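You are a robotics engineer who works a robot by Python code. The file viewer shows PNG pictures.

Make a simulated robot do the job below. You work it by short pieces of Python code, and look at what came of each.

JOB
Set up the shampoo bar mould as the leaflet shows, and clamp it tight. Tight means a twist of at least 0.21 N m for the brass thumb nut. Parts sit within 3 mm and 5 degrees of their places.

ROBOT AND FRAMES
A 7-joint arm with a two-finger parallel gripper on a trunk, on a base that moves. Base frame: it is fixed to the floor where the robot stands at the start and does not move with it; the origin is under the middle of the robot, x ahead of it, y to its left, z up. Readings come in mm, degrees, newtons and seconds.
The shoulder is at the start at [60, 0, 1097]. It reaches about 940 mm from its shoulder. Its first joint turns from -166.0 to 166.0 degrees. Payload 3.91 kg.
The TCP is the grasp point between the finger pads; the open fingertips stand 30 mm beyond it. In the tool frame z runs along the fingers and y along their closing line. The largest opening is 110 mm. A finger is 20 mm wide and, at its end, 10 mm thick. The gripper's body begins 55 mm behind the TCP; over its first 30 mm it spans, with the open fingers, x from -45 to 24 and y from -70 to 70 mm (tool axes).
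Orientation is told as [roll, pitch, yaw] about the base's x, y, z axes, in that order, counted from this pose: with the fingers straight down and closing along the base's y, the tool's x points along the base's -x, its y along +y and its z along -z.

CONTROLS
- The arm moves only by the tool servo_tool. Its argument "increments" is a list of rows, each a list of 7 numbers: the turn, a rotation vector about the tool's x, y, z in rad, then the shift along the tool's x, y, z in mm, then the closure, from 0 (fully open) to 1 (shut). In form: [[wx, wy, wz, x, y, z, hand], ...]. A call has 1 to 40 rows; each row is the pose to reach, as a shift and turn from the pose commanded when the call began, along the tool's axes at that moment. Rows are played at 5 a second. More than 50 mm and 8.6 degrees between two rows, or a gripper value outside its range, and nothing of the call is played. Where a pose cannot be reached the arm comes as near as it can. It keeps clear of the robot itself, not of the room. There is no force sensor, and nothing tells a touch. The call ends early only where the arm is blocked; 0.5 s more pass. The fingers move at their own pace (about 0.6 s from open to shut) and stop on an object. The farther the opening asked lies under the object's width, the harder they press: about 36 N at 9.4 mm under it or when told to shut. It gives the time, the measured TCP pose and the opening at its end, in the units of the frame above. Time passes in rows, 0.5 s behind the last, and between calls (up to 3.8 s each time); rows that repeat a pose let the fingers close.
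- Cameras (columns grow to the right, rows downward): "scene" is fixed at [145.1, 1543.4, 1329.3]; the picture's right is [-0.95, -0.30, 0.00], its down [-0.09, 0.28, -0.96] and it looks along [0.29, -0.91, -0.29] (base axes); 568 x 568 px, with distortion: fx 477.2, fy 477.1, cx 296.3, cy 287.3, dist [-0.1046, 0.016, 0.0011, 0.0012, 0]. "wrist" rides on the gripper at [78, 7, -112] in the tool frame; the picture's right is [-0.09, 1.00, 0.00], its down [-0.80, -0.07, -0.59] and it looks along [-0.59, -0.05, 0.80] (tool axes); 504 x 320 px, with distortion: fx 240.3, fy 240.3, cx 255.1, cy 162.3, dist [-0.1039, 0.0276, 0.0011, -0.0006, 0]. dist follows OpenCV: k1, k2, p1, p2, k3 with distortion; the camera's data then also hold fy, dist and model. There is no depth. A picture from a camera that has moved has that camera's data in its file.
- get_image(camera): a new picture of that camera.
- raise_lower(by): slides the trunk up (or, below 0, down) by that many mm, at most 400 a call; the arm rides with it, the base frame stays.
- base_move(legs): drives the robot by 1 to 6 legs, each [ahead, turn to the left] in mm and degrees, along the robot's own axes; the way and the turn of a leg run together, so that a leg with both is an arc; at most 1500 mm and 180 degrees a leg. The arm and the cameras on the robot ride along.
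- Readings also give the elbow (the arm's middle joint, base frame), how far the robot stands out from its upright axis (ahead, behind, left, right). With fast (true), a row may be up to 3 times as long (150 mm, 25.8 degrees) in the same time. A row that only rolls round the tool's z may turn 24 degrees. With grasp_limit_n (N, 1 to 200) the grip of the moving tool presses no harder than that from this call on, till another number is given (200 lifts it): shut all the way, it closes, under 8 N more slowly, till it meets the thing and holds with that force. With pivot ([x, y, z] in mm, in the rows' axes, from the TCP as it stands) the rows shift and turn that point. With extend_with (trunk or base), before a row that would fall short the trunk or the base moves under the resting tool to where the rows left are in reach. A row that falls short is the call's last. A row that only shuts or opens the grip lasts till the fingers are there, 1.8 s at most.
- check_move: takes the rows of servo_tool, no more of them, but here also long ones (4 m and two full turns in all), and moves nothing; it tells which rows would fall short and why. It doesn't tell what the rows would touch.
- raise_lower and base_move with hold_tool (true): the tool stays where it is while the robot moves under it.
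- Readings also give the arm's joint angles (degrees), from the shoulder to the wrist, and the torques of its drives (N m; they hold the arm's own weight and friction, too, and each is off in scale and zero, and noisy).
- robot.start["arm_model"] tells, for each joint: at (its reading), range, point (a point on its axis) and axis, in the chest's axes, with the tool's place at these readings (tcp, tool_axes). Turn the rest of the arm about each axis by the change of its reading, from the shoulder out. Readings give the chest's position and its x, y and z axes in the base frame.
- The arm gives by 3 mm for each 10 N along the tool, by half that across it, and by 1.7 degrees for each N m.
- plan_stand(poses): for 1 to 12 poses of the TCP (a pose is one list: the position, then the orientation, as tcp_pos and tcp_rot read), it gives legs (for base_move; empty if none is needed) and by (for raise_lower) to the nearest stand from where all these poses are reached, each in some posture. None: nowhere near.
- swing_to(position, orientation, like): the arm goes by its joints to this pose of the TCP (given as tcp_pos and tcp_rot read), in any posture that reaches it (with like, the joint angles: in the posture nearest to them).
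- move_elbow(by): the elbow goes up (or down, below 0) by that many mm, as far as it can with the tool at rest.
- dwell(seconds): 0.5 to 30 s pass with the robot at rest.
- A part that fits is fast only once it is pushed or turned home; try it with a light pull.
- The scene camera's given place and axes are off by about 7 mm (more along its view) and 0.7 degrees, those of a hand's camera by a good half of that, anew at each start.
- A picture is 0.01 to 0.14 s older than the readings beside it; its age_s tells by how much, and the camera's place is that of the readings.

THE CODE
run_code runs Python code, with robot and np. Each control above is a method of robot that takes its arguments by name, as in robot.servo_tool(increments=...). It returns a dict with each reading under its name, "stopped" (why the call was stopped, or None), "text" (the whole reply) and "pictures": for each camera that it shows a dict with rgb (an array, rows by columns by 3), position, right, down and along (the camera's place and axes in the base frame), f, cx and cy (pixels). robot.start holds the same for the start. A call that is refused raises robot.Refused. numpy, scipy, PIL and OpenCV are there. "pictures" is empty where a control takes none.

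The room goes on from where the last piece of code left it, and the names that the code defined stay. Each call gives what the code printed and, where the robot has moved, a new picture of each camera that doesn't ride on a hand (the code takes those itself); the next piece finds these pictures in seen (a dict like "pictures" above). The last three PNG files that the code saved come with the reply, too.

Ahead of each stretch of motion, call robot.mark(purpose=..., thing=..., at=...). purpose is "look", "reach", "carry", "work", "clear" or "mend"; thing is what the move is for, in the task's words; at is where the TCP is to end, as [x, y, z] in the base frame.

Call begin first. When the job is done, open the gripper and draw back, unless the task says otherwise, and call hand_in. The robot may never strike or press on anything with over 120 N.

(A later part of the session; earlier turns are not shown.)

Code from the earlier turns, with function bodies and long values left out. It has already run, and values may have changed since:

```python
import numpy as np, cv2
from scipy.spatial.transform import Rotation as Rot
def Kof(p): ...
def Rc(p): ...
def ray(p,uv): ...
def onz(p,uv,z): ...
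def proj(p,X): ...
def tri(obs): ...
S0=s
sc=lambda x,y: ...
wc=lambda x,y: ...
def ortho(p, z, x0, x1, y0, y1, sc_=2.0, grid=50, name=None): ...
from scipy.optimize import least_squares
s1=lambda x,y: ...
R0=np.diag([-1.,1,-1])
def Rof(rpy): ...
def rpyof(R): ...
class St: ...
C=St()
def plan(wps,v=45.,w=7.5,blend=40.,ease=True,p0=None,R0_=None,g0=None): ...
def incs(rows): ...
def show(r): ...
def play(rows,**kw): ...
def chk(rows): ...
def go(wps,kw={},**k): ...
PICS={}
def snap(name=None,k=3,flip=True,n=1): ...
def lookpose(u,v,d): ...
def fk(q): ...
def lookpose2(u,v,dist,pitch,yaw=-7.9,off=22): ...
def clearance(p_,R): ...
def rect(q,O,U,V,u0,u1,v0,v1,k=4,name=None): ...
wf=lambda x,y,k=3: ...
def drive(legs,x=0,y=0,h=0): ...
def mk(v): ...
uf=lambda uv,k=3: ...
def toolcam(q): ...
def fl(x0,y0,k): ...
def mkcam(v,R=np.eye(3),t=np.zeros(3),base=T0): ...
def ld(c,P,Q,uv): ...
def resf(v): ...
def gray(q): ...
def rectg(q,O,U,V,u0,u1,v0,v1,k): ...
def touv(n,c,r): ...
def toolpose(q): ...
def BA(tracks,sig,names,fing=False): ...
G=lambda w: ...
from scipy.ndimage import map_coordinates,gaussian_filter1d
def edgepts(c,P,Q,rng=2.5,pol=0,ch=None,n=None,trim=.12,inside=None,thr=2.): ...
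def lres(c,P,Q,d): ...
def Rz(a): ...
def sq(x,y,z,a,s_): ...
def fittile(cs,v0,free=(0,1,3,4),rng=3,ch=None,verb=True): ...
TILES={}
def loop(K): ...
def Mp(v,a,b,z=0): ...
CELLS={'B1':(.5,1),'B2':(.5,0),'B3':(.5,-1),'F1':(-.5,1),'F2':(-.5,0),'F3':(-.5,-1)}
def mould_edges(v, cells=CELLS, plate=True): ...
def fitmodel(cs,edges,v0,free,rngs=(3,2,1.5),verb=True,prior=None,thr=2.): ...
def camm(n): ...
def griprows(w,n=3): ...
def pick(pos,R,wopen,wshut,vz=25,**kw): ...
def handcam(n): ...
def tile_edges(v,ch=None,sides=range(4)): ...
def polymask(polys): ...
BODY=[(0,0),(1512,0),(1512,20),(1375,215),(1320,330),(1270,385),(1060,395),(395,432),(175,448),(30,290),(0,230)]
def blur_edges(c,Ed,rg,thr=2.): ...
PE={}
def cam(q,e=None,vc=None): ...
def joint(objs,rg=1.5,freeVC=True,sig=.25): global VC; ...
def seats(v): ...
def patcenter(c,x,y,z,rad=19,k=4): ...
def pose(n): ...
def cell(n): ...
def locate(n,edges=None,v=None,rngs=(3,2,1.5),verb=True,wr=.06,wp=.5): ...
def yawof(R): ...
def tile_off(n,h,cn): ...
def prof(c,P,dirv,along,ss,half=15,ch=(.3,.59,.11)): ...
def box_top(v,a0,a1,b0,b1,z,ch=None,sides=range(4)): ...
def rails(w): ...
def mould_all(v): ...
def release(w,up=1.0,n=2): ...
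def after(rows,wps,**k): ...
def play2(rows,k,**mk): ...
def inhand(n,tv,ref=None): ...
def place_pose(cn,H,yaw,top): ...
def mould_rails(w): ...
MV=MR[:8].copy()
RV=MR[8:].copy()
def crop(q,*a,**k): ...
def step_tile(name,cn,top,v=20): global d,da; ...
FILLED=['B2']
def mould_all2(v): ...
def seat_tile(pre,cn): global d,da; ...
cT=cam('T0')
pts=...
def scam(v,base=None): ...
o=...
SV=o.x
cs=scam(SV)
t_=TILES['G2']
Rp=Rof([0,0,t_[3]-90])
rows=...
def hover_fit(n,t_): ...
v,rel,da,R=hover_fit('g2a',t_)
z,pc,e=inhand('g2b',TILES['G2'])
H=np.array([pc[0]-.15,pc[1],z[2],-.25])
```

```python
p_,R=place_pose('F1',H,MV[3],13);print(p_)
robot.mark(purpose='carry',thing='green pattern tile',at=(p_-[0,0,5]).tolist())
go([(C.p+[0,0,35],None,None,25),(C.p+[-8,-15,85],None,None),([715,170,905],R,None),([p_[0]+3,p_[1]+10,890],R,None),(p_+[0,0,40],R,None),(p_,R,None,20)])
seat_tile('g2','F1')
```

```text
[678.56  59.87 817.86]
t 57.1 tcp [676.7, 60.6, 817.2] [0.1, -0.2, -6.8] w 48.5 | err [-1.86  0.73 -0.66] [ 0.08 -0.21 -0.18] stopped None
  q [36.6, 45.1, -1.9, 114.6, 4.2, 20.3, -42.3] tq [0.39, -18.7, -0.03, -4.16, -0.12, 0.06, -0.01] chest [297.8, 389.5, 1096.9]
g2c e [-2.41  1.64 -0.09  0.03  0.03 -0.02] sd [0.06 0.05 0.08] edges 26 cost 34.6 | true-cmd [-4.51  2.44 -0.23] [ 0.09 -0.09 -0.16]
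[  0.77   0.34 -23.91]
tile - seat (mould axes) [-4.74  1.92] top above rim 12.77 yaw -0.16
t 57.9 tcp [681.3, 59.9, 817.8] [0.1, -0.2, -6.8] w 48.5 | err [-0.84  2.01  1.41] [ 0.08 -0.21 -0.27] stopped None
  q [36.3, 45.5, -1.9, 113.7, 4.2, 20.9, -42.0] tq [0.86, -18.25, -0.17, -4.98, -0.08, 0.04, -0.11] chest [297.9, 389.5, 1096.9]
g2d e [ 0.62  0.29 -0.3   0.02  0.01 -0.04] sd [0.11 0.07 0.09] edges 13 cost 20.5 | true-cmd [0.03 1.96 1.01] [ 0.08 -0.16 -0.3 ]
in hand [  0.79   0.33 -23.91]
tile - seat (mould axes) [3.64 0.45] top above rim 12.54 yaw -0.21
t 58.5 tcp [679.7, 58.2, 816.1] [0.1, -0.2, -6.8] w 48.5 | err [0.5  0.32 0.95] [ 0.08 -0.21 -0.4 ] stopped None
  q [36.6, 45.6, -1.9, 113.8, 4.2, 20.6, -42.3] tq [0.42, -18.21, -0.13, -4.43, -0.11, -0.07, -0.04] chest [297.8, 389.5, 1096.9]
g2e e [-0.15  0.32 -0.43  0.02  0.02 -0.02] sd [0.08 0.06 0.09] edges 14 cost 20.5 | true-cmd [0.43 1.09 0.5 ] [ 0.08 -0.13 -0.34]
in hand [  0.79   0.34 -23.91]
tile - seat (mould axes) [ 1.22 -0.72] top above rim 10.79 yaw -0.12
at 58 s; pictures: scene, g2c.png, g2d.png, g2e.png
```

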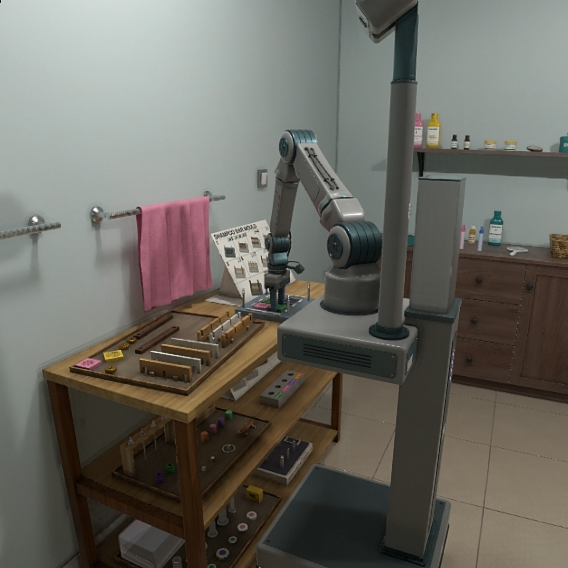

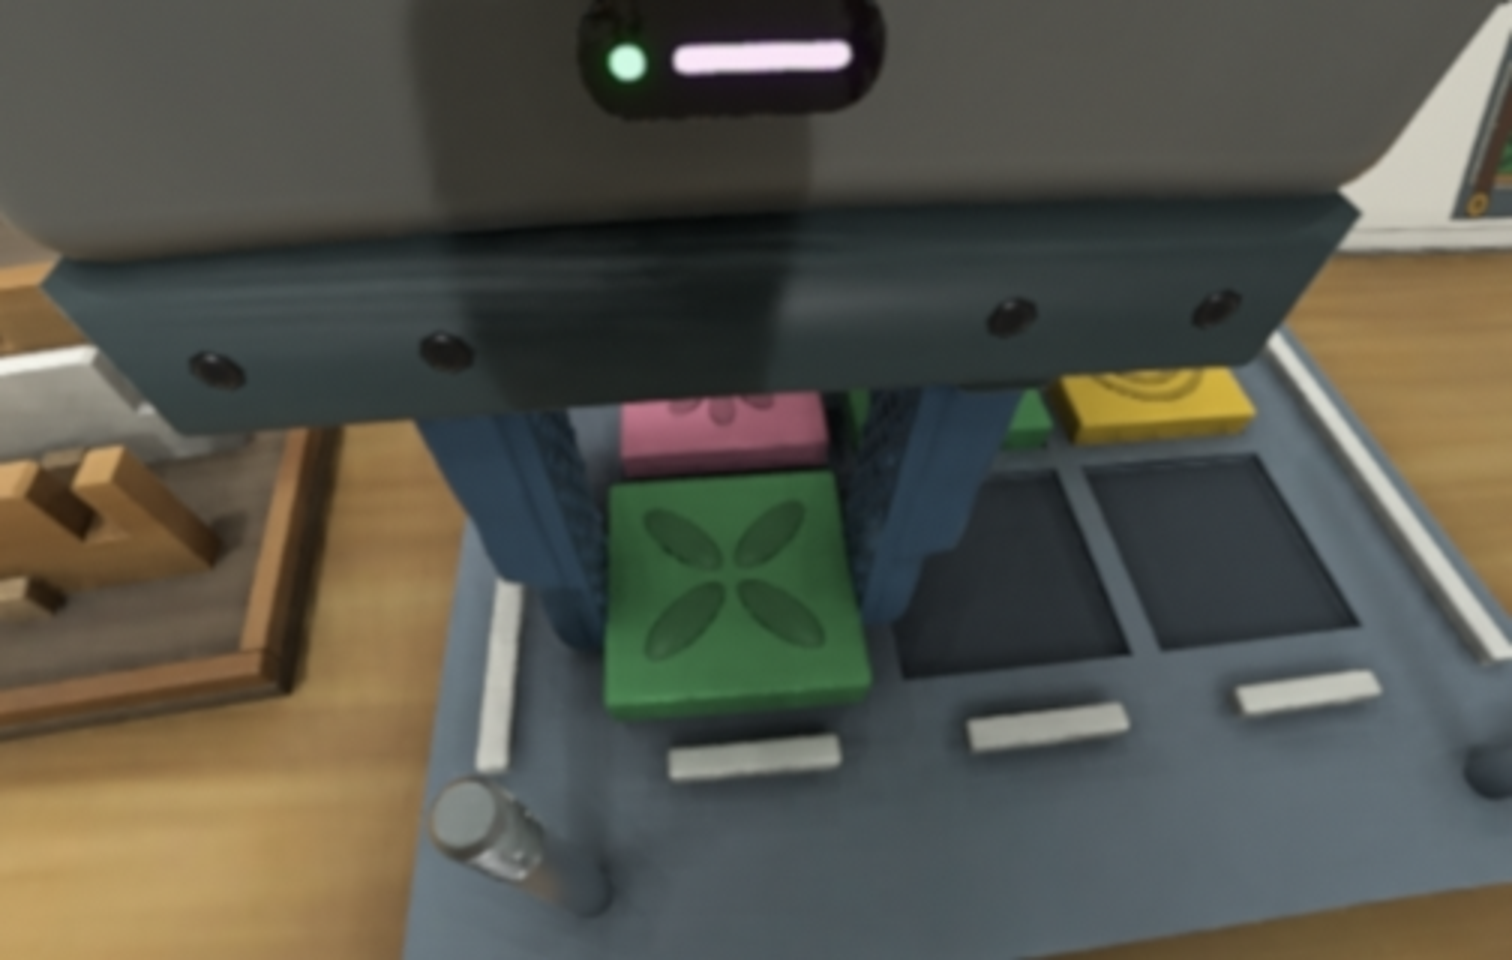

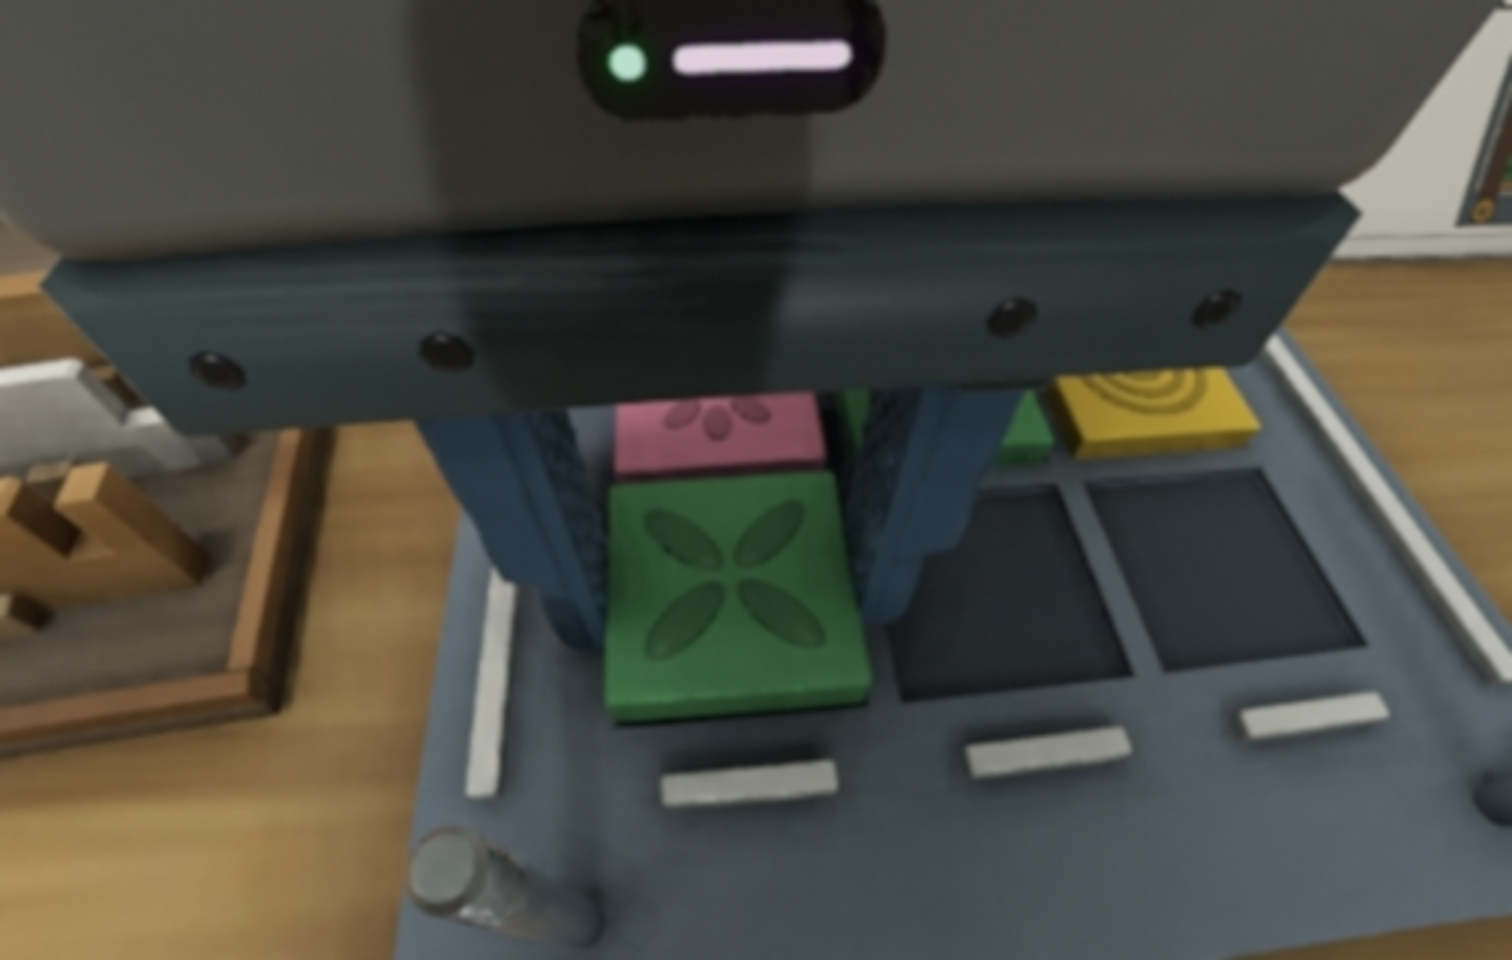

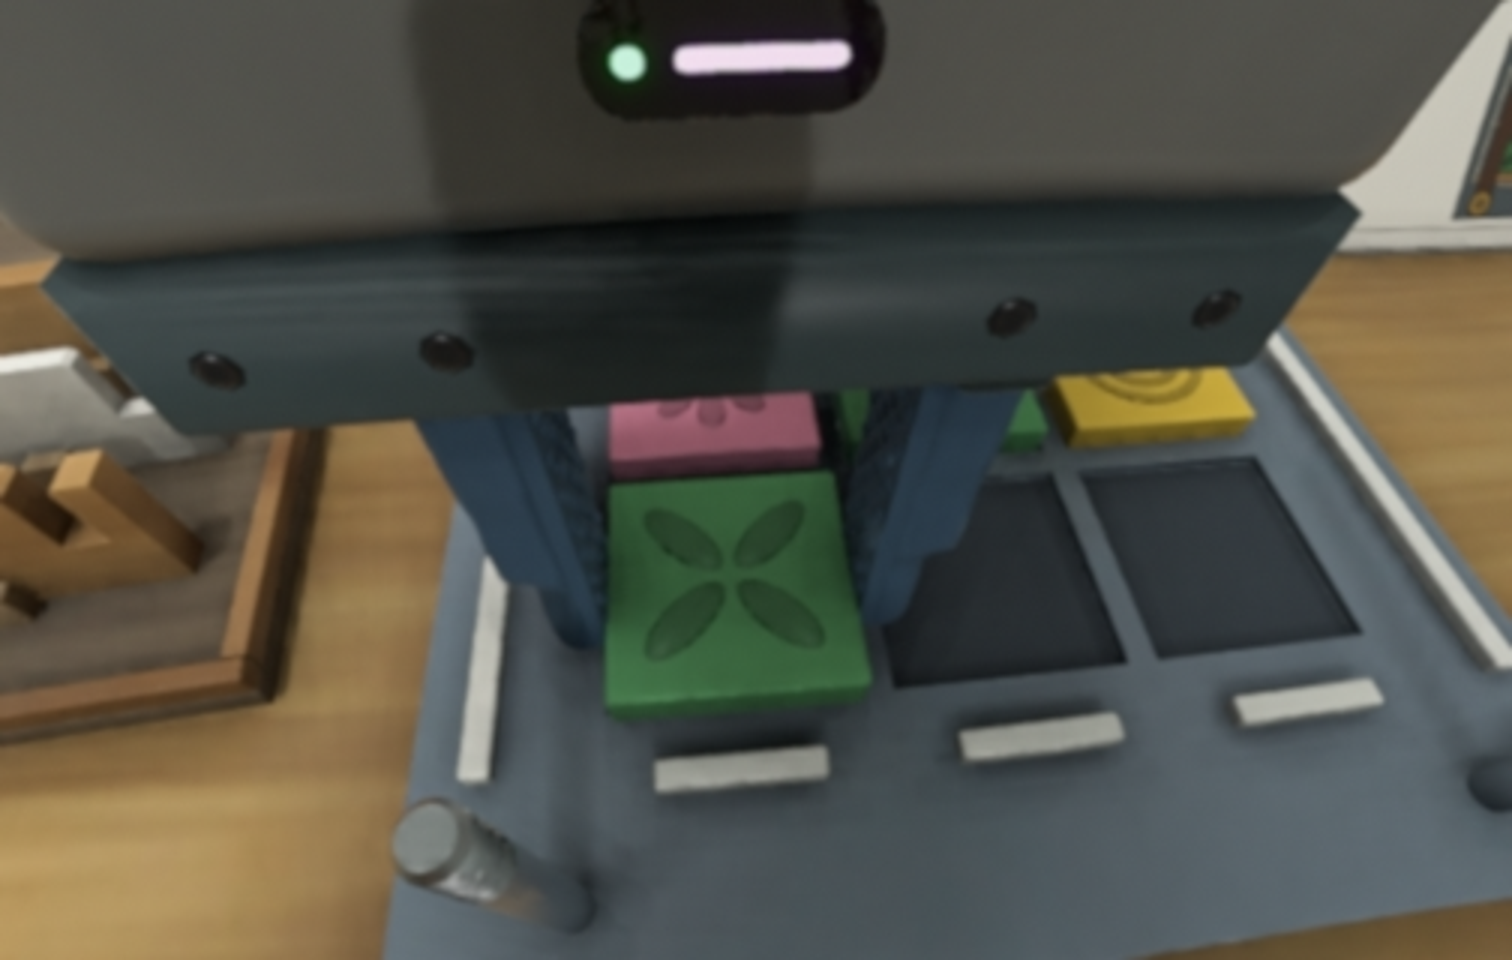

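```python
def coarse(c,Ed,span=7,st=.5):
    img=cv2.GaussianBlur(gray(c),(0,0),.7);P=[];N=[];
    for A,B,pol,ins,ch in Ed:
        if ch is not None or pol==0: continue
        A=np.array(A);B=np.array(B);n=max(2,int(np.linalg.norm(B-A)/8));t_=(B-A)/np.linalg.norm(B-A)
        for s_ in np.linspace(.15,.85,n):
            X=A+s_*(B-A);v=np.array(ins)-X;v-=t_*(v@t_);P.append(X);N.append(pol*v/np.linalg.norm(v))
    P=np.array(P);N=np.array(N);u=proj(c,P);ok=(u[:,0]>8)&(u[:,0]<495)&(u[:,1]>8)&(u[:,1]<311)&(((P-c['position'])@Rc(c))[:,2]>30)
    if c.get('mask') is not None: ok[ok]&=~c['mask'][u[ok,1].astype(int),u[ok,0].astype(int)]
    P=P[ok];N=N[ok];best=[]
    for dx in np.arange(-span,span+.01,st):
        for dy in np.arange(-span,span+.01,st):
            a=proj(c,P+[dx,dy,0]+N);b=proj(c,P+[dx,dy,0]-N)
            g=map_coordinates(img,[a[:,1],a[:,0]],order=1)-map_coordinates(img,[b[:,1],b[:,0]],order=1)
            best.append((np.clip(g,-20,20).mean(),dx,dy))
    return max(best)
_locate=locate
def locate(n,edges=None,update=False,**k):
    global MV
    sc_,dx,dy=coarse(cam(n,np.zeros(6)),edges(MV))
    v=MV.copy();v[0]+=dx;v[1]+=dy
    if update:
        PE[n]=np.zeros(6);v=fitmodel([cam(n)],edges,v,(0,1,3),verb=False);print('mould moved by',v[[0,1,3]]-MV[[0,1,3]]);MV=v
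        return _locate(n,edges,**k)
    R,t=_locate(n,edges,v=v,verb=False,**k);PE[n][:2]-=[dx,dy];R,t=pose(n)
    print(n,'coarse',round(sc_,1),dx,dy,'e',PE[n],'true-cmd',t-C.p)
    return R,t
for n in('g2c','g2d','g2e'):
    locate(n,mould_all2);tile_off(n,H,'F1')
crop('g2e',380,360,1512,960,4,'c.png',[e[:2] for e in mould_all2(MV)],gam=.7);
```

```text
g2c coarse 16.3 2.5 -2.0 e [-2.51  1.8  -0.04 -0.02  0.   -0.02] true-cmd [-5.25  4.59  2.54]
tile - seat (mould axes) [-4.84  2.05] top above rim 12.83 yaw -0.17
g2d coarse 16.0 2.5 -1.0 e [-3.31  1.12  0.22  0.07  0.01  0.07] true-cmd [-0.96  2.79  2.78]
tile - seat (mould axes) [-0.36  0.82] top above rim 13.07 yaw -0.11
g2e coarse 16.2 4.0 -1.0 e [-4.12  1.06 -0.02  0.06 -0.01  0.05] true-cmd [-3.54  1.84  0.91]
tile - seat (mould axes) [-2.8  -0.44] top above rim 11.2 yaw -0.05
at 58 s; pictures: c.png
```

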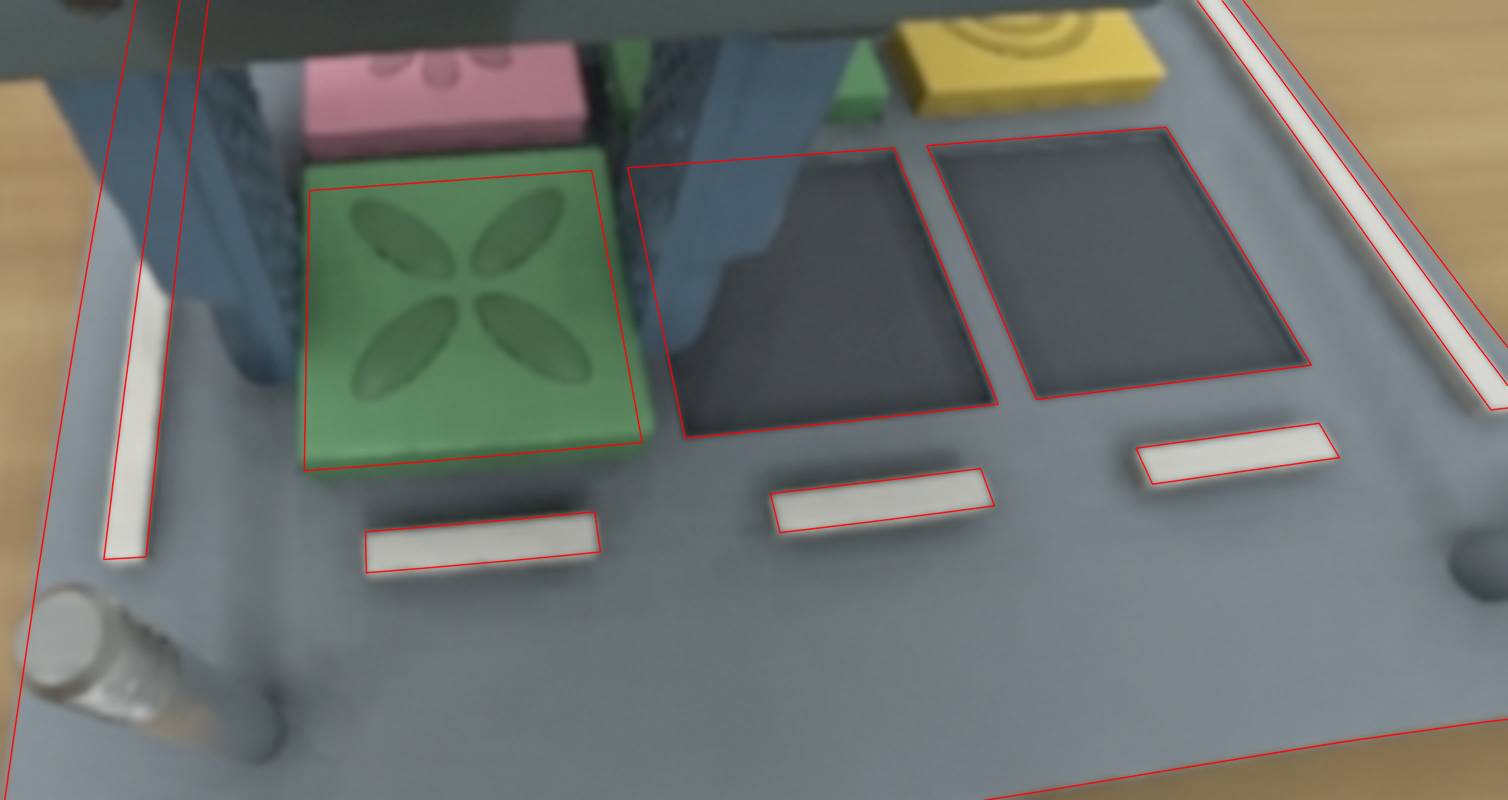

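```python
MV[0]+=3.3;MV[1]-=1.3
locate('g2e',mould_all2);d,da=tile_off('g2e',H,'F1')
d[:2]*=.9;step_tile('g2f','F1',11.2)
if np.abs(Rz(-MV[3])@d)[:2].max()<.75:
    d[:2]*=.6;da*=.5;step_tile('g2g','F1',7.3,4)
```

```text
g2e coarse 16.2 0.5 0.5 e [-0.95 -0.95 -0.34  0.02 -0.01  0.05] true-cmd [-0.36 -0.18  0.6 ]
tile - seat (mould axes) [-2.84 -1.18] top above rim 10.89 yaw -0.06
t 59.0 tcp [681.9, 59.7, 816.3] [0.1, 0.0, -6.2] w 48.5 | err [0.04 1.07 0.84] [ 0.1  -0.01  0.15] stopped None
  q [36.4, 45.7, -1.8, 113.6, 4.0, 20.7, -42.4] tq [0.14, -18.24, -0.26, -4.93, -0.05, 0.07, -0.07] chest [298.0, 389.5, 1096.9]
g2f coarse 16.1 0.5 0.5 e [-0.71 -0.71 -0.74  0.03 -0.02  0.06] true-cmd [-0.94 -0.38 -0.04]
in hand [  0.79   0.34 -23.91]
tile - seat (mould axes) [-0.89 -0.41] top above rim 10.56 yaw 0.45
at 59 s; pictures: scene, g2f.png
```

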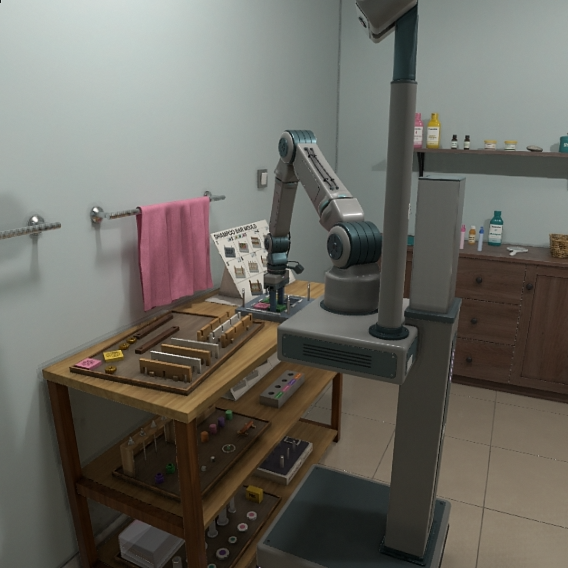

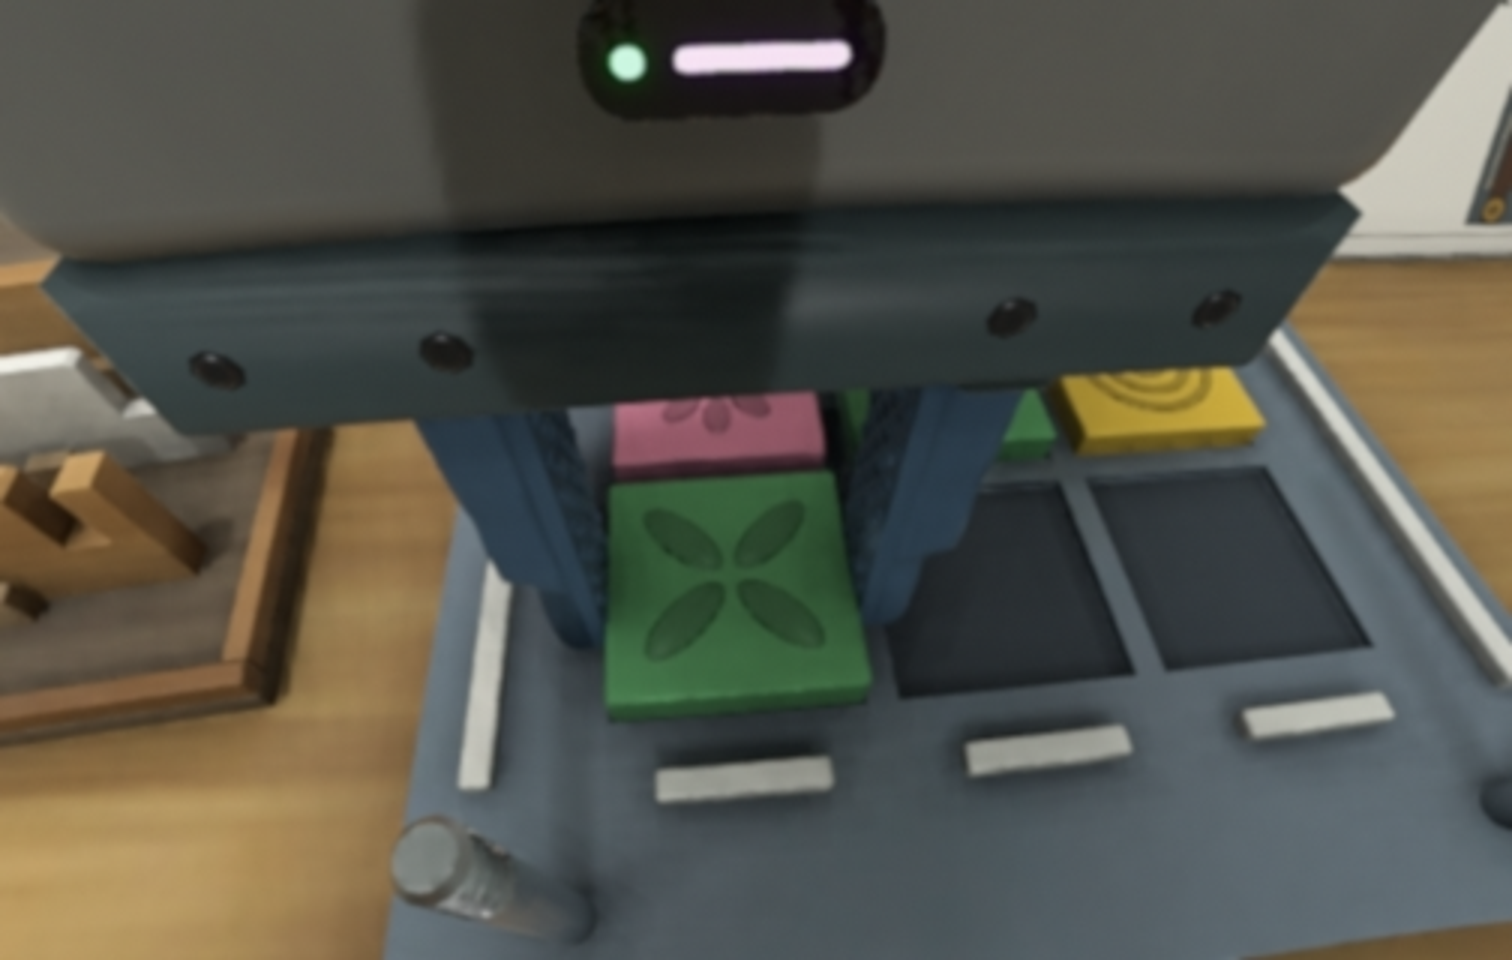

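```python
def railsv(v,w=None):
    w=RV if w is None else w;E=[]
    for s_ in(1,-1):
        E+=box_top(v,-w[3],w[3],*sorted((s_*w[1],s_*w[2])),w[0])
        for j in(-1,0,1): E+=box_top(v,*sorted((s_*w[4],s_*w[5])),j*v[4]-w[6],j*v[4]+w[6],w[0])
    return E
def mould_all2(v): return mould_edges(v,[n for n in CELLS if n not in FILLED])+railsv(v)
for n in('g2c','g2d','g2e','g2f'):
    locate(n,mould_all2);d,da=tile_off(n,H,'F1')
if np.abs(Rz(-MV[3])@d)[:2].max()<.8:
    d[:2]*=.7;da*=.5;step_tile('g2g','F1',7.3,4)
```

```text
g2c coarse 16.3 -0.5 -0.5 e [ 0.84  0.37 -0.08  0.03  0.02  0.  ] true-cmd [-4.57  2.41  2.19]
tile - seat (mould axes) [-4.79  1.95] top above rim 12.79 yaw -0.14
g2d coarse 16.0 0.0 0.5 e [ 0.22 -0.5  -0.25  0.    0.02  0.04] true-cmd [-0.09  0.42  1.99]
tile - seat (mould axes) [-0.09  0.5 ] top above rim 12.59 yaw -0.14
g2e coarse 16.2 0.5 0.5 e [-0.52 -0.55 -0.33  0.03  0.02 -0.02] true-cmd [-2.6  -0.52  0.29]
tile - seat (mould axes) [-2.48 -0.73] top above rim 10.89 yaw -0.12
g2f coarse 16.1 0.5 0.5 e [-0.29 -0.3  -0.7   0.05  0.01  0.01] true-cmd [-0.52  0.03  0.  ]
tile - seat (mould axes) [-0.52  0.04] top above rim 10.6 yaw 0.4
t 59.8 tcp [683.2, 59.7, 815.0] [0.0, 0.0, -6.7] w 48.3 | err [0.98 1.15 2.84] [ 0.    0.   -0.16] stopped None
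  q [36.2, 46.0, -2.0, 113.4, 4.2, 20.6, -41.9] tq [0.42, -16.74, -0.66, -4.73, -0.16, -0.12, -0.06] chest [297.7, 389.6, 1097.0]
g2g coarse 16.3 0.5 0.0 e [-0.16  0.01 -0.91  0.05  0.   -0.02] true-cmd [0.12 0.45 1.59]
in hand [  0.78   0.34 -23.91]
tile - seat (mould axes) [0.43 0.49] top above rim 8.89 yaw -0.12
at 60 s; pictures: scene, g2g.png
```

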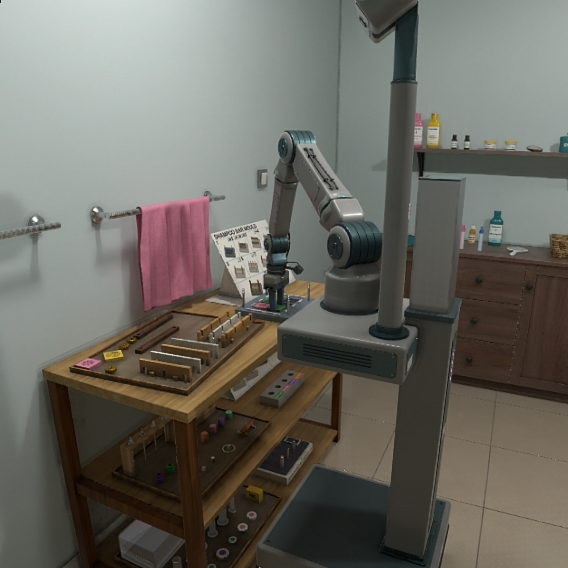

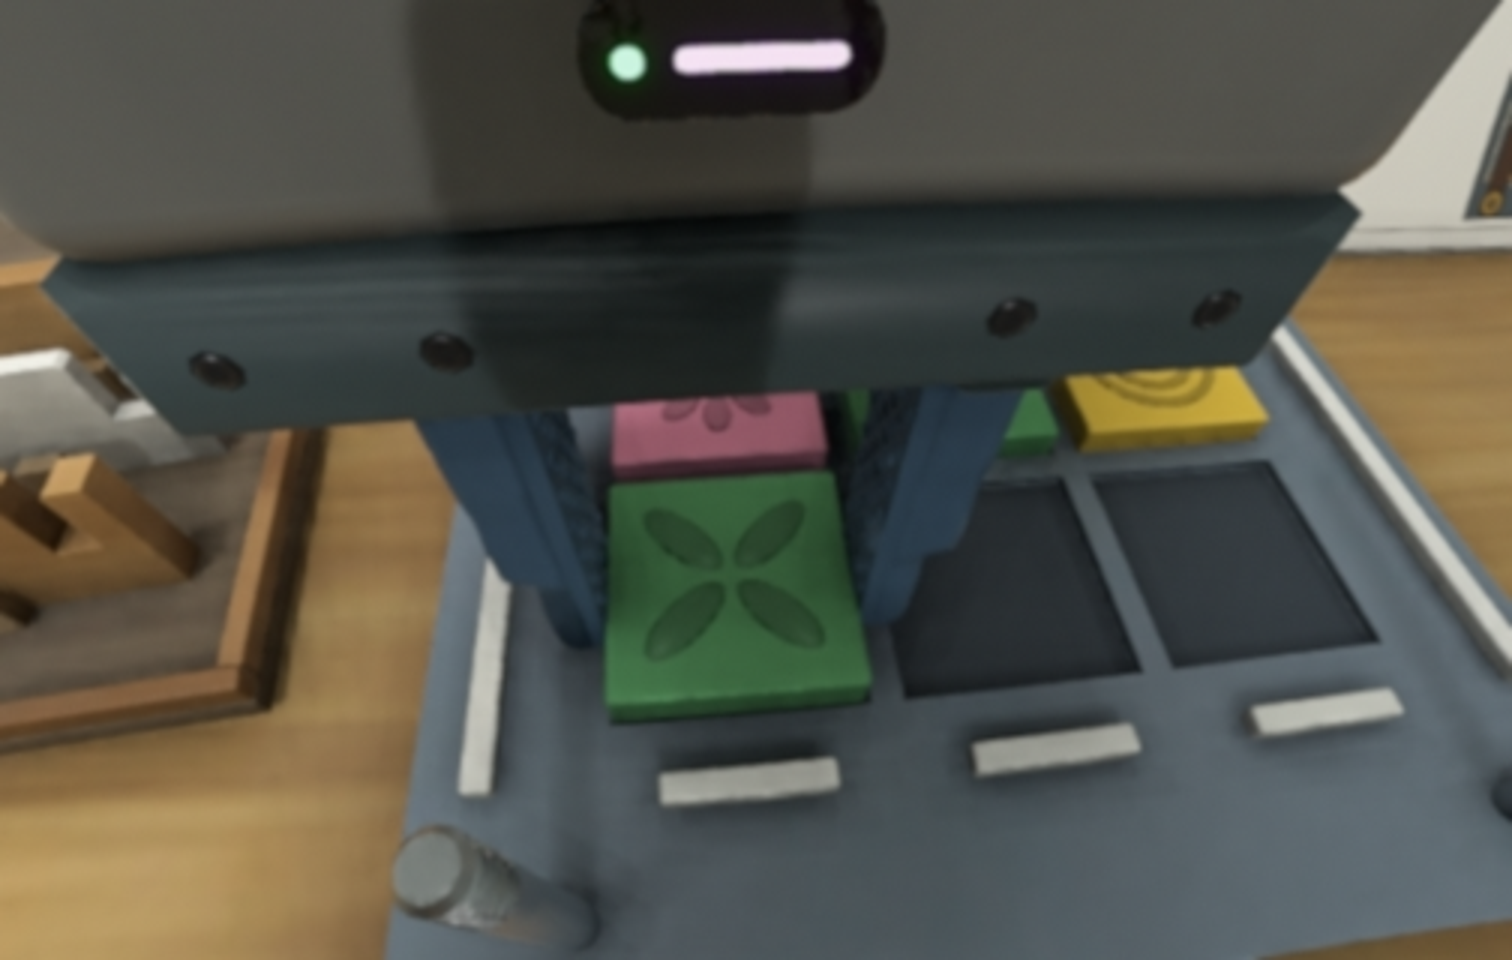

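```python
cA,cB=cam('g2a'),cam('g2b')
def rimedges(w):
    # left rim: inner y, outer y, z top, slope ; back rim: inner x, slope, floor z
    yi,yo,zt,sl,xi,s2,zf=w
    f=lambda x,y,z:np.array([x,y+sl*(x-1000),z]);g=lambda x,y,z:np.array([x+s2*(y-600),y,z])
    return [(f(900,yi,zt),f(1035,yi,zt),1,f(970,yi+3,zt),(1,0,-1)),(g(xi,500,zt),g(xi,625,zt),1,g(xi+3,560,zt),None),(g(xi,500,zf),g(xi,610,zf),1,g(xi-3,560,zf),None)]
print(tri([(cA,wf(80,657)),(cT,wf(48,628))]))
for z in(770,772,774,776): print(z,onz(cA,[wf(80,657),wf(400,940),wf(325,425),wf(50,668)],z).round(1).tolist(),onz(cB,[wf(20,640),wf(345,935)],z).round(1).tolist())
print(onz(cA,[wf(355,427),wf(272,510)],766),onz(cA,[wf(325,427),wf(256,500)],772))
crop('T0',0,540,360,860,10,'c.png',loop(sq(*TILES['P2'])),gam=.7);
print(sq(*TILES['P2']))
```

```text
(array([1043.93,  657.48,  773.92]), [array([0.3, 0.1]), array([-0.1, -0.1])])
770 [[1047.9, 658.0, 770.0], [933.5, 660.2, 770.0], [1049.9, 572.2, 770.0], [1052.1, 663.9, 770.0]] [[1033.7, 658.7, 770.0], [931.5, 660.1, 770.0]]
772 [[1045.7, 657.7, 772.0], [932.7, 659.8, 772.0], [1047.7, 572.9, 772.0], [1049.9, 663.5, 772.0]] [[1031.3, 658.4, 772.0], [930.6, 659.7, 772.0]]
774 [[1043.6, 657.4, 774.0], [931.9, 659.5, 774.0], [1045.5, 573.7, 774.0], [1047.7, 663.1, 774.0]] [[1028.9, 658.0, 774.0], [929.7, 659.3, 774.0]]
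776 [[1041.4, 657.1, 776.0], [931.2, 659.2, 776.0], [1043.3, 574.4, 776.0], [1045.4, 662.7, 776.0]] [[1026.5, 657.6, 776.0], [928.8, 658.9, 776.0]]
[[1044.91  566.51  766.  ]
 [1043.2   601.11  766.  ]] [[1047.09  573.46  772.  ]
 [1044.05  602.32  772.  ]]
[[1042.34  653.87  775.5 ]
 [ 992.44  656.13  775.5 ]
 [ 990.19  606.23  775.5 ]
 [1040.08  603.98  775.5 ]]
at 60 s; pictures: c.png
```

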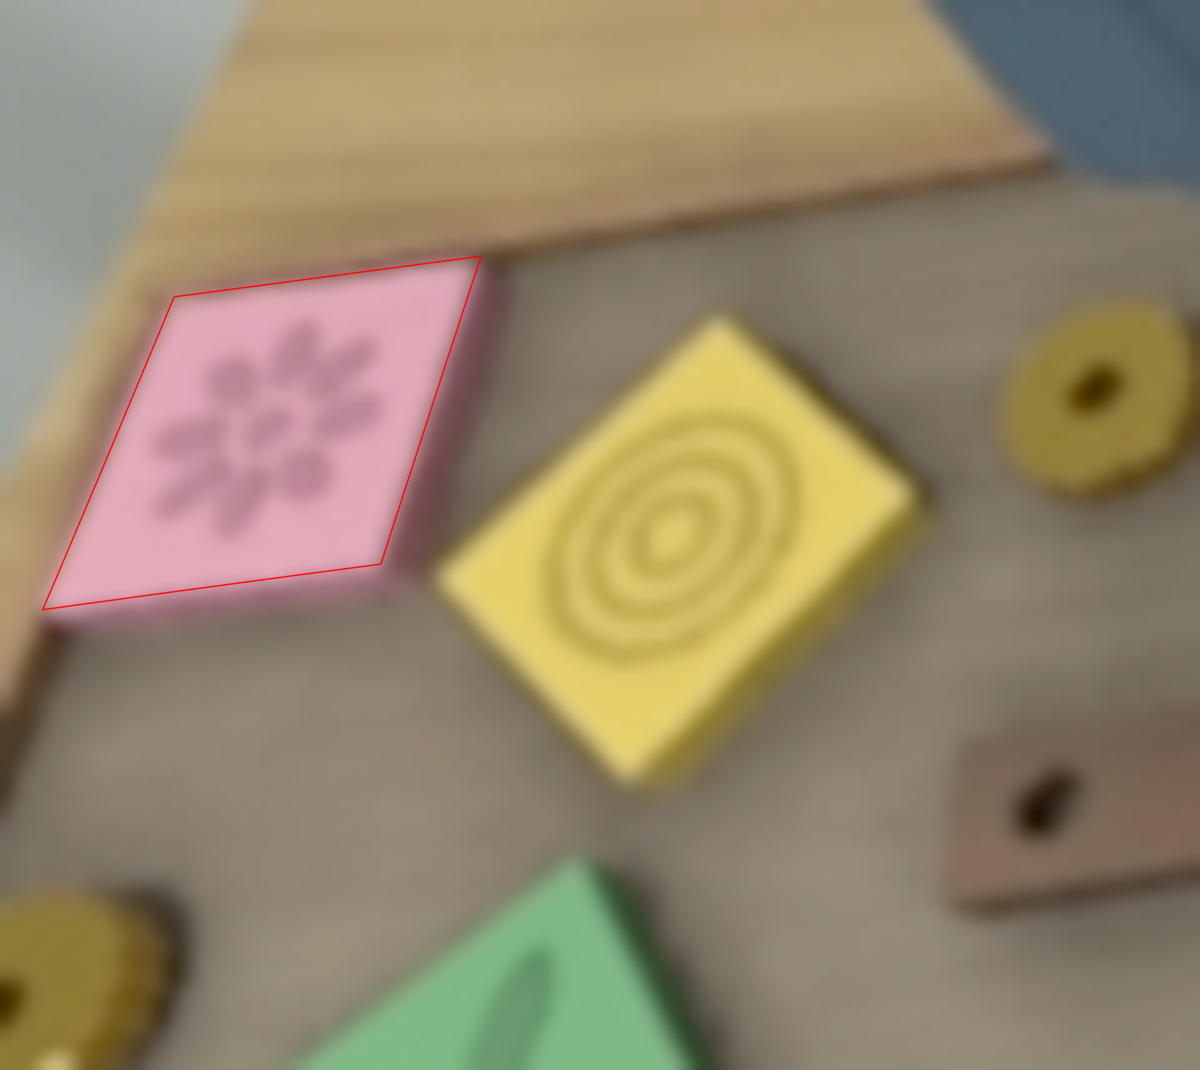

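```python
def rimE(w):
    xi,s2,zt,zf,yi,sl=w
    g=lambda x,y,z:np.array([x+s2*(y-600),y,z]);f=lambda x,y,z:np.array([x,y+sl*(x-1000),z])
    return [(g(xi,565,zt),g(xi,604,zt),1,g(xi+3,585,zt),None),(g(xi,565,zf),g(xi,604,zf),1,g(xi-3,585,zf),None),
            (g(xi,440,zt),g(xi,570,zt),1,g(xi+3,500,zt),None),(g(xi,440,zf),g(xi,570,zf),1,g(xi-3,500,zf),None),
            (f(930,yi,zt),f(985,yi,zt),1,f(960,yi+3,zt),None)]
w=fitmodel([cA,cB,cT],rimE,[1044.5,-.015,773,766,658.5,-.018],range(6),rngs=(2,1.5,1.5),verb=2)
ss=np.arange(762,780.1,1);print(ss)
for c_ in(cA,cT):
    print(prof(c_,[w[0],585,0],[0,0,1],[0,1,0],ss,8).round(0))
print('tile side',prof(cA,[991.3,631,0],[0,0,1],[-.045,-1,0],ss,12,ch=(1,-1,0)).round(0))
print('tile side',prof(cA,[991.3,631,0],[0,0,1],[-.045,-1,0],ss,12).round(0))
print('left rim',prof(cT,[965,w[4]+w[5]*-35,0],[0,0,1],[1,0,0],ss,12).round(0))
crop('g2a',0,380,560,960,7,'c.png',[e[:2] for e in rimE(w)],gam=.7);
```

```text
fit [1041.89    0.01  775.02  768.24  658.56   -0.01] mad 0.09 133
[(0, 0, 12, -0.07), (0, 1, 16, 0.05), (0, 4, 30, -0.09), (1, 4, 34, 0.06), (2, 0, 9, 0.11), (2, 1, 9, -0.13), (2, 2, 12, 0.1), (2, 3, 11, -0.19)]
[762. 763. 764. 765. 766. 767. 768. 769. 770. 771. 772. 773. 774. 775. 776. 777. 778. 779. 780.]
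[54. 53. 51. 49. 47. 44. 39. 33. 30. 31. 32. 34. 45. 64. 81. 87. 86. 86. 91.]
[ 84.  82.  81.  79.  76.  72.  69.  65.  62.  62.  64.  69.  75.  83.  90.  97. 102. 105. 107.]
tile side [ 8.  9. 11. 16. 22. 28. 33. 36. 37. 39. 40. 41. 44. 48. 53. 58. 61. 62. 63.]
tile side [ 53.  51.  50.  52.  56.  62.  66.  68.  69.  70.  71.  73.  77.  88. 107. 123. 129. 129. 129.]
left rim [69. 60. 52. 41. 29. 20. 13.  8.  5.  2.  0.  0.  0.  0.  0.  0.  0.  0.  0.]
at 60 s; pictures: c.png
```

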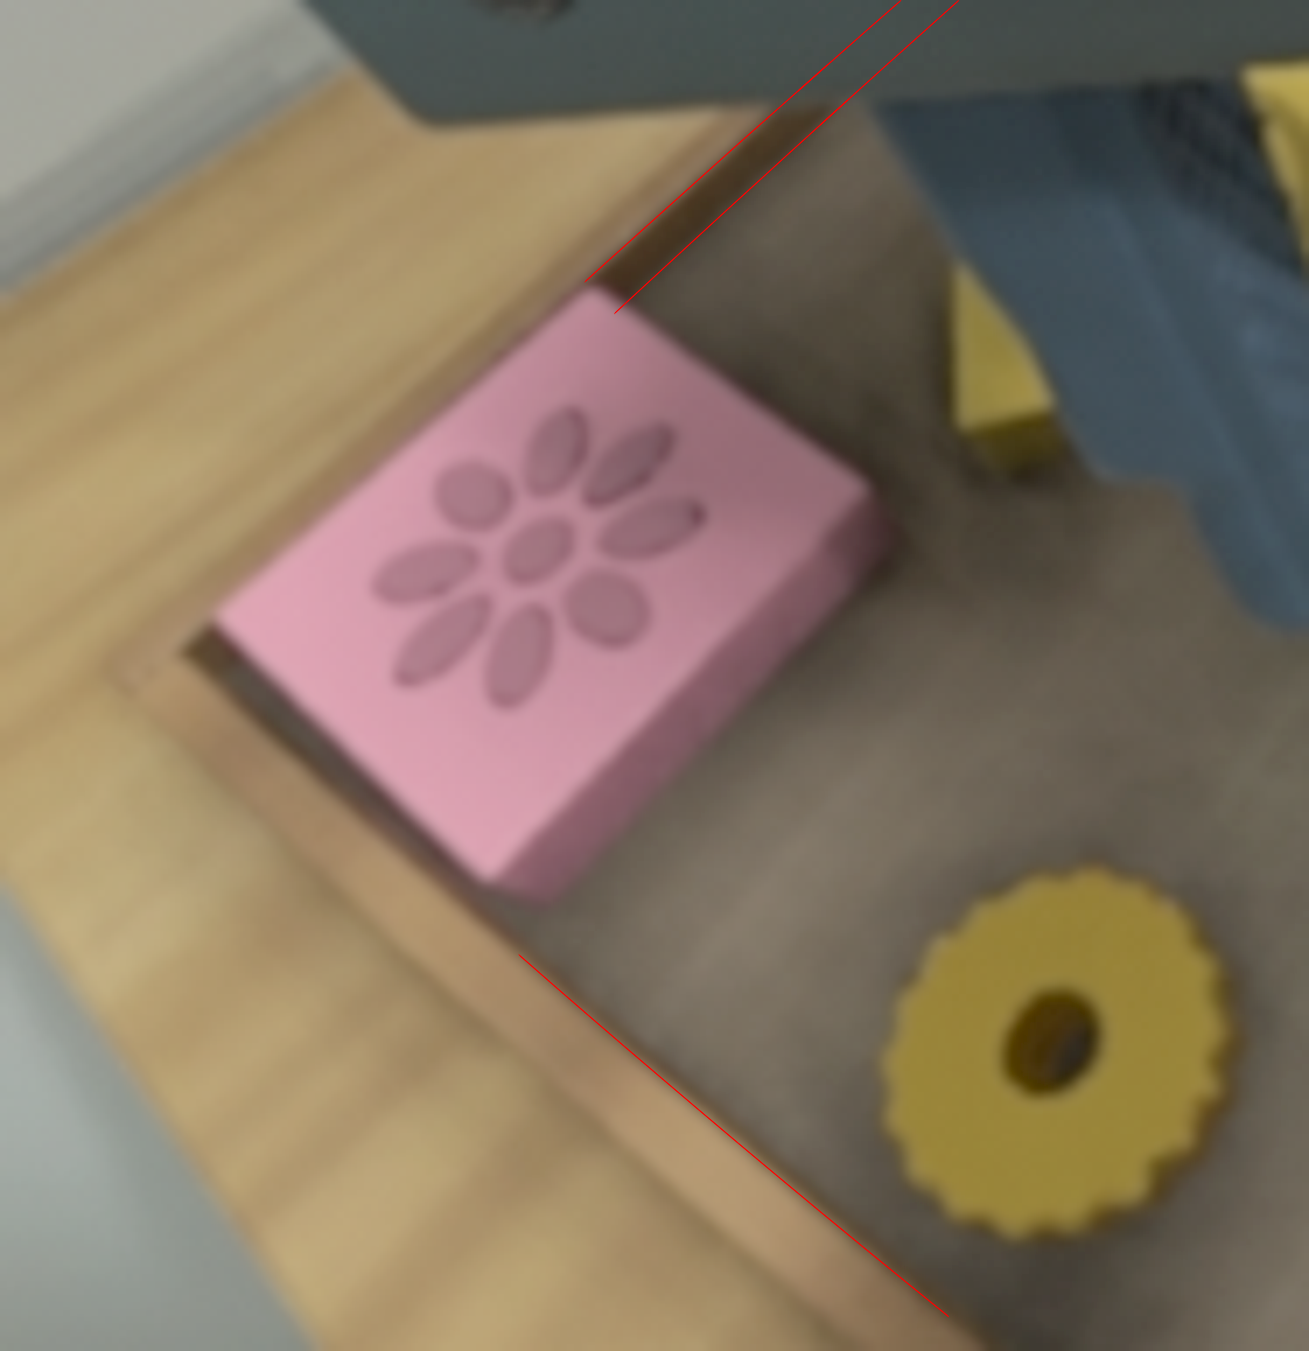

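```python
FILLED.append('F1')
t_=TILES['P2'];Rp=Rof([0,0,t_[3]])
robot.mark(purpose='clear',thing='green pattern tile',at=(C.p+[0,0,80]).tolist())
p1=C.p-[d[0],d[1],0]
rows=[(p1,C.R,C.g)]*2+[(p1+[0,0,1.2],C.R,G(55))]*2
rows=after(rows,[(p1+[0,0,25],None,None,25),(p1+[5,10,88],None,None),([740,170,905],None,G(58)),([1000,600,880],Rp,G(58)),([t_[0],t_[1],852],Rp,G(58)),([t_[0],t_[1],822],Rp,G(58),25)])
chk(rows)
robot.mark(purpose='reach',thing='pink pattern tile',at=[t_[0],t_[1],803])
play(rows)
v,rel,da,R=hover_fit('p2a',t_)
```

```text
every row is in reach
t 65.1 tcp [1016.7, 632.9, 821.6] [0.1, 0.1, -2.5] w 57.7 | err [ 0.44  2.85 -0.4 ] [0.1  0.1  0.09] stopped None
  q [-29.3, 75.0, -3.9, 43.3, 4.2, 61.8, 21.7] tq [1.26, -27.19, 0.05, -8.26, 0.01, -0.01, -0.18] chest [297.9, 389.8, 1096.9]
fit [1016.52  630.43  775.5    -2.41   49.77] mad 0.1 105
[(0, 0, 25, 0.11), (0, 1, 30, -0.07), (0, 2, 25, 0.06), (0, 3, 25, -0.07)]
rel [  0.59  -2.14 -45.79] 0.12159988450703452
at 65 s; pictures: scene, p2a.png
```

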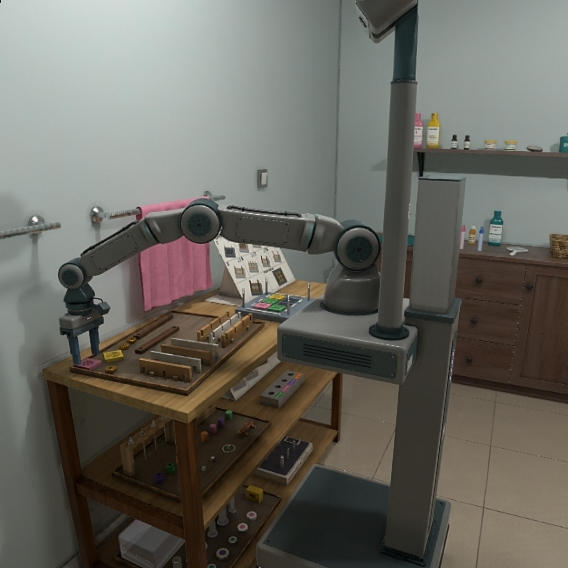

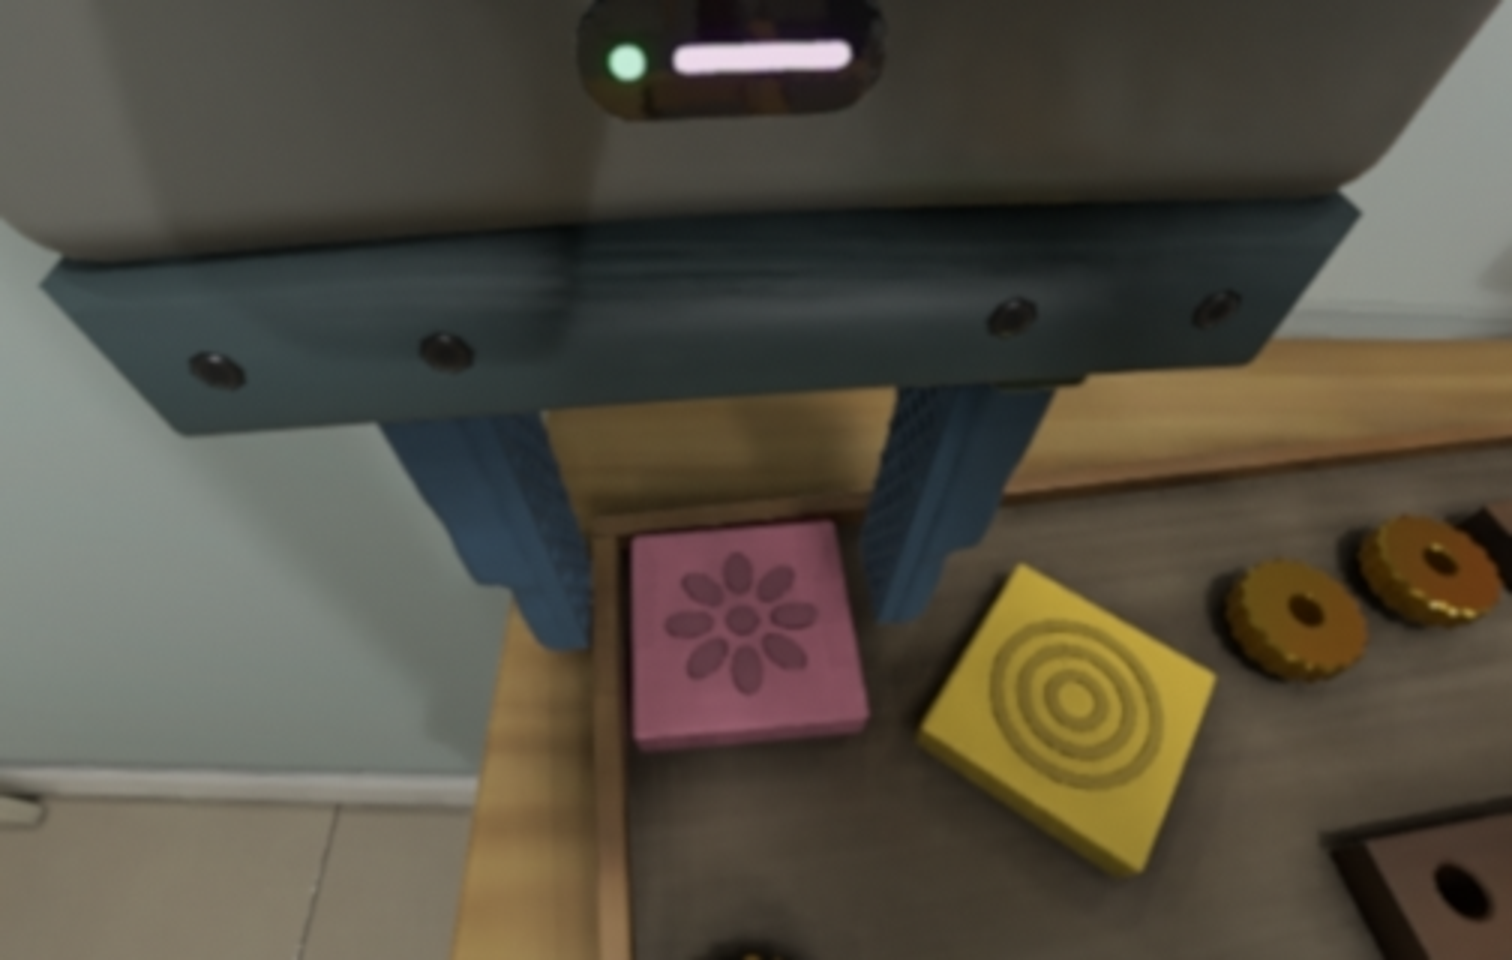

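```python
TILES['P2']=v.copy();TILES['P2'][2]=776.1
pick(C.p+R@R0@np.array([0,-2.4,-18.3]),C.R,56,39,vz=12)
snap('p2b',n=3);PICS['p2b']['mask']=polymask([BODY])
z,pc,e=inhand('p2b',TILES['P2'])
TILES['Y2']=fitmodel([cam('p2a'),cam('p2b')],tile_edges,TILES['Y2'],range(5),verb=2)
```

```text
t 66.7 tcp [1015.9, 628.6, 806.3] [0.1, 0.0, -2.5] w 48.6 | err [-0.26  0.94  2.6 ] [ 0.1  -0.    0.09] stopped None
  q [-29.0, 76.3, -3.8, 43.2, 4.2, 60.5, 21.4] tq [0.26, -25.1, -0.64, -7.55, -0.04, -0.07, -0.07] chest [297.7, 389.6, 1096.9]
kin [  0.87   1.89 -30.33] pattern [  1.28   0.38 -30.33]
fit [  0.89   0.31 -30.33   0.67  49.64] mad 0.14 112
[(0, 0, 27, -0.26), (0, 1, 32, 0.06), (0, 2, 26, -0.35), (0, 3, 27, 0.11)]
fit [985.74 564.05 780.81  45.22  47.94] mad 0.1 233
[(0, 0, 33, -0.04), (0, 1, 26, -0.25), (0, 2, 28, -0.05), (0, 3, 24, 0.32), (1, 0, 37, 0.03), (1, 1, 28, 0.2), (1, 2, 31, 0.03), (1, 3, 26, -0.21)]
at 67 s; pictures: scene, p2b.png
```

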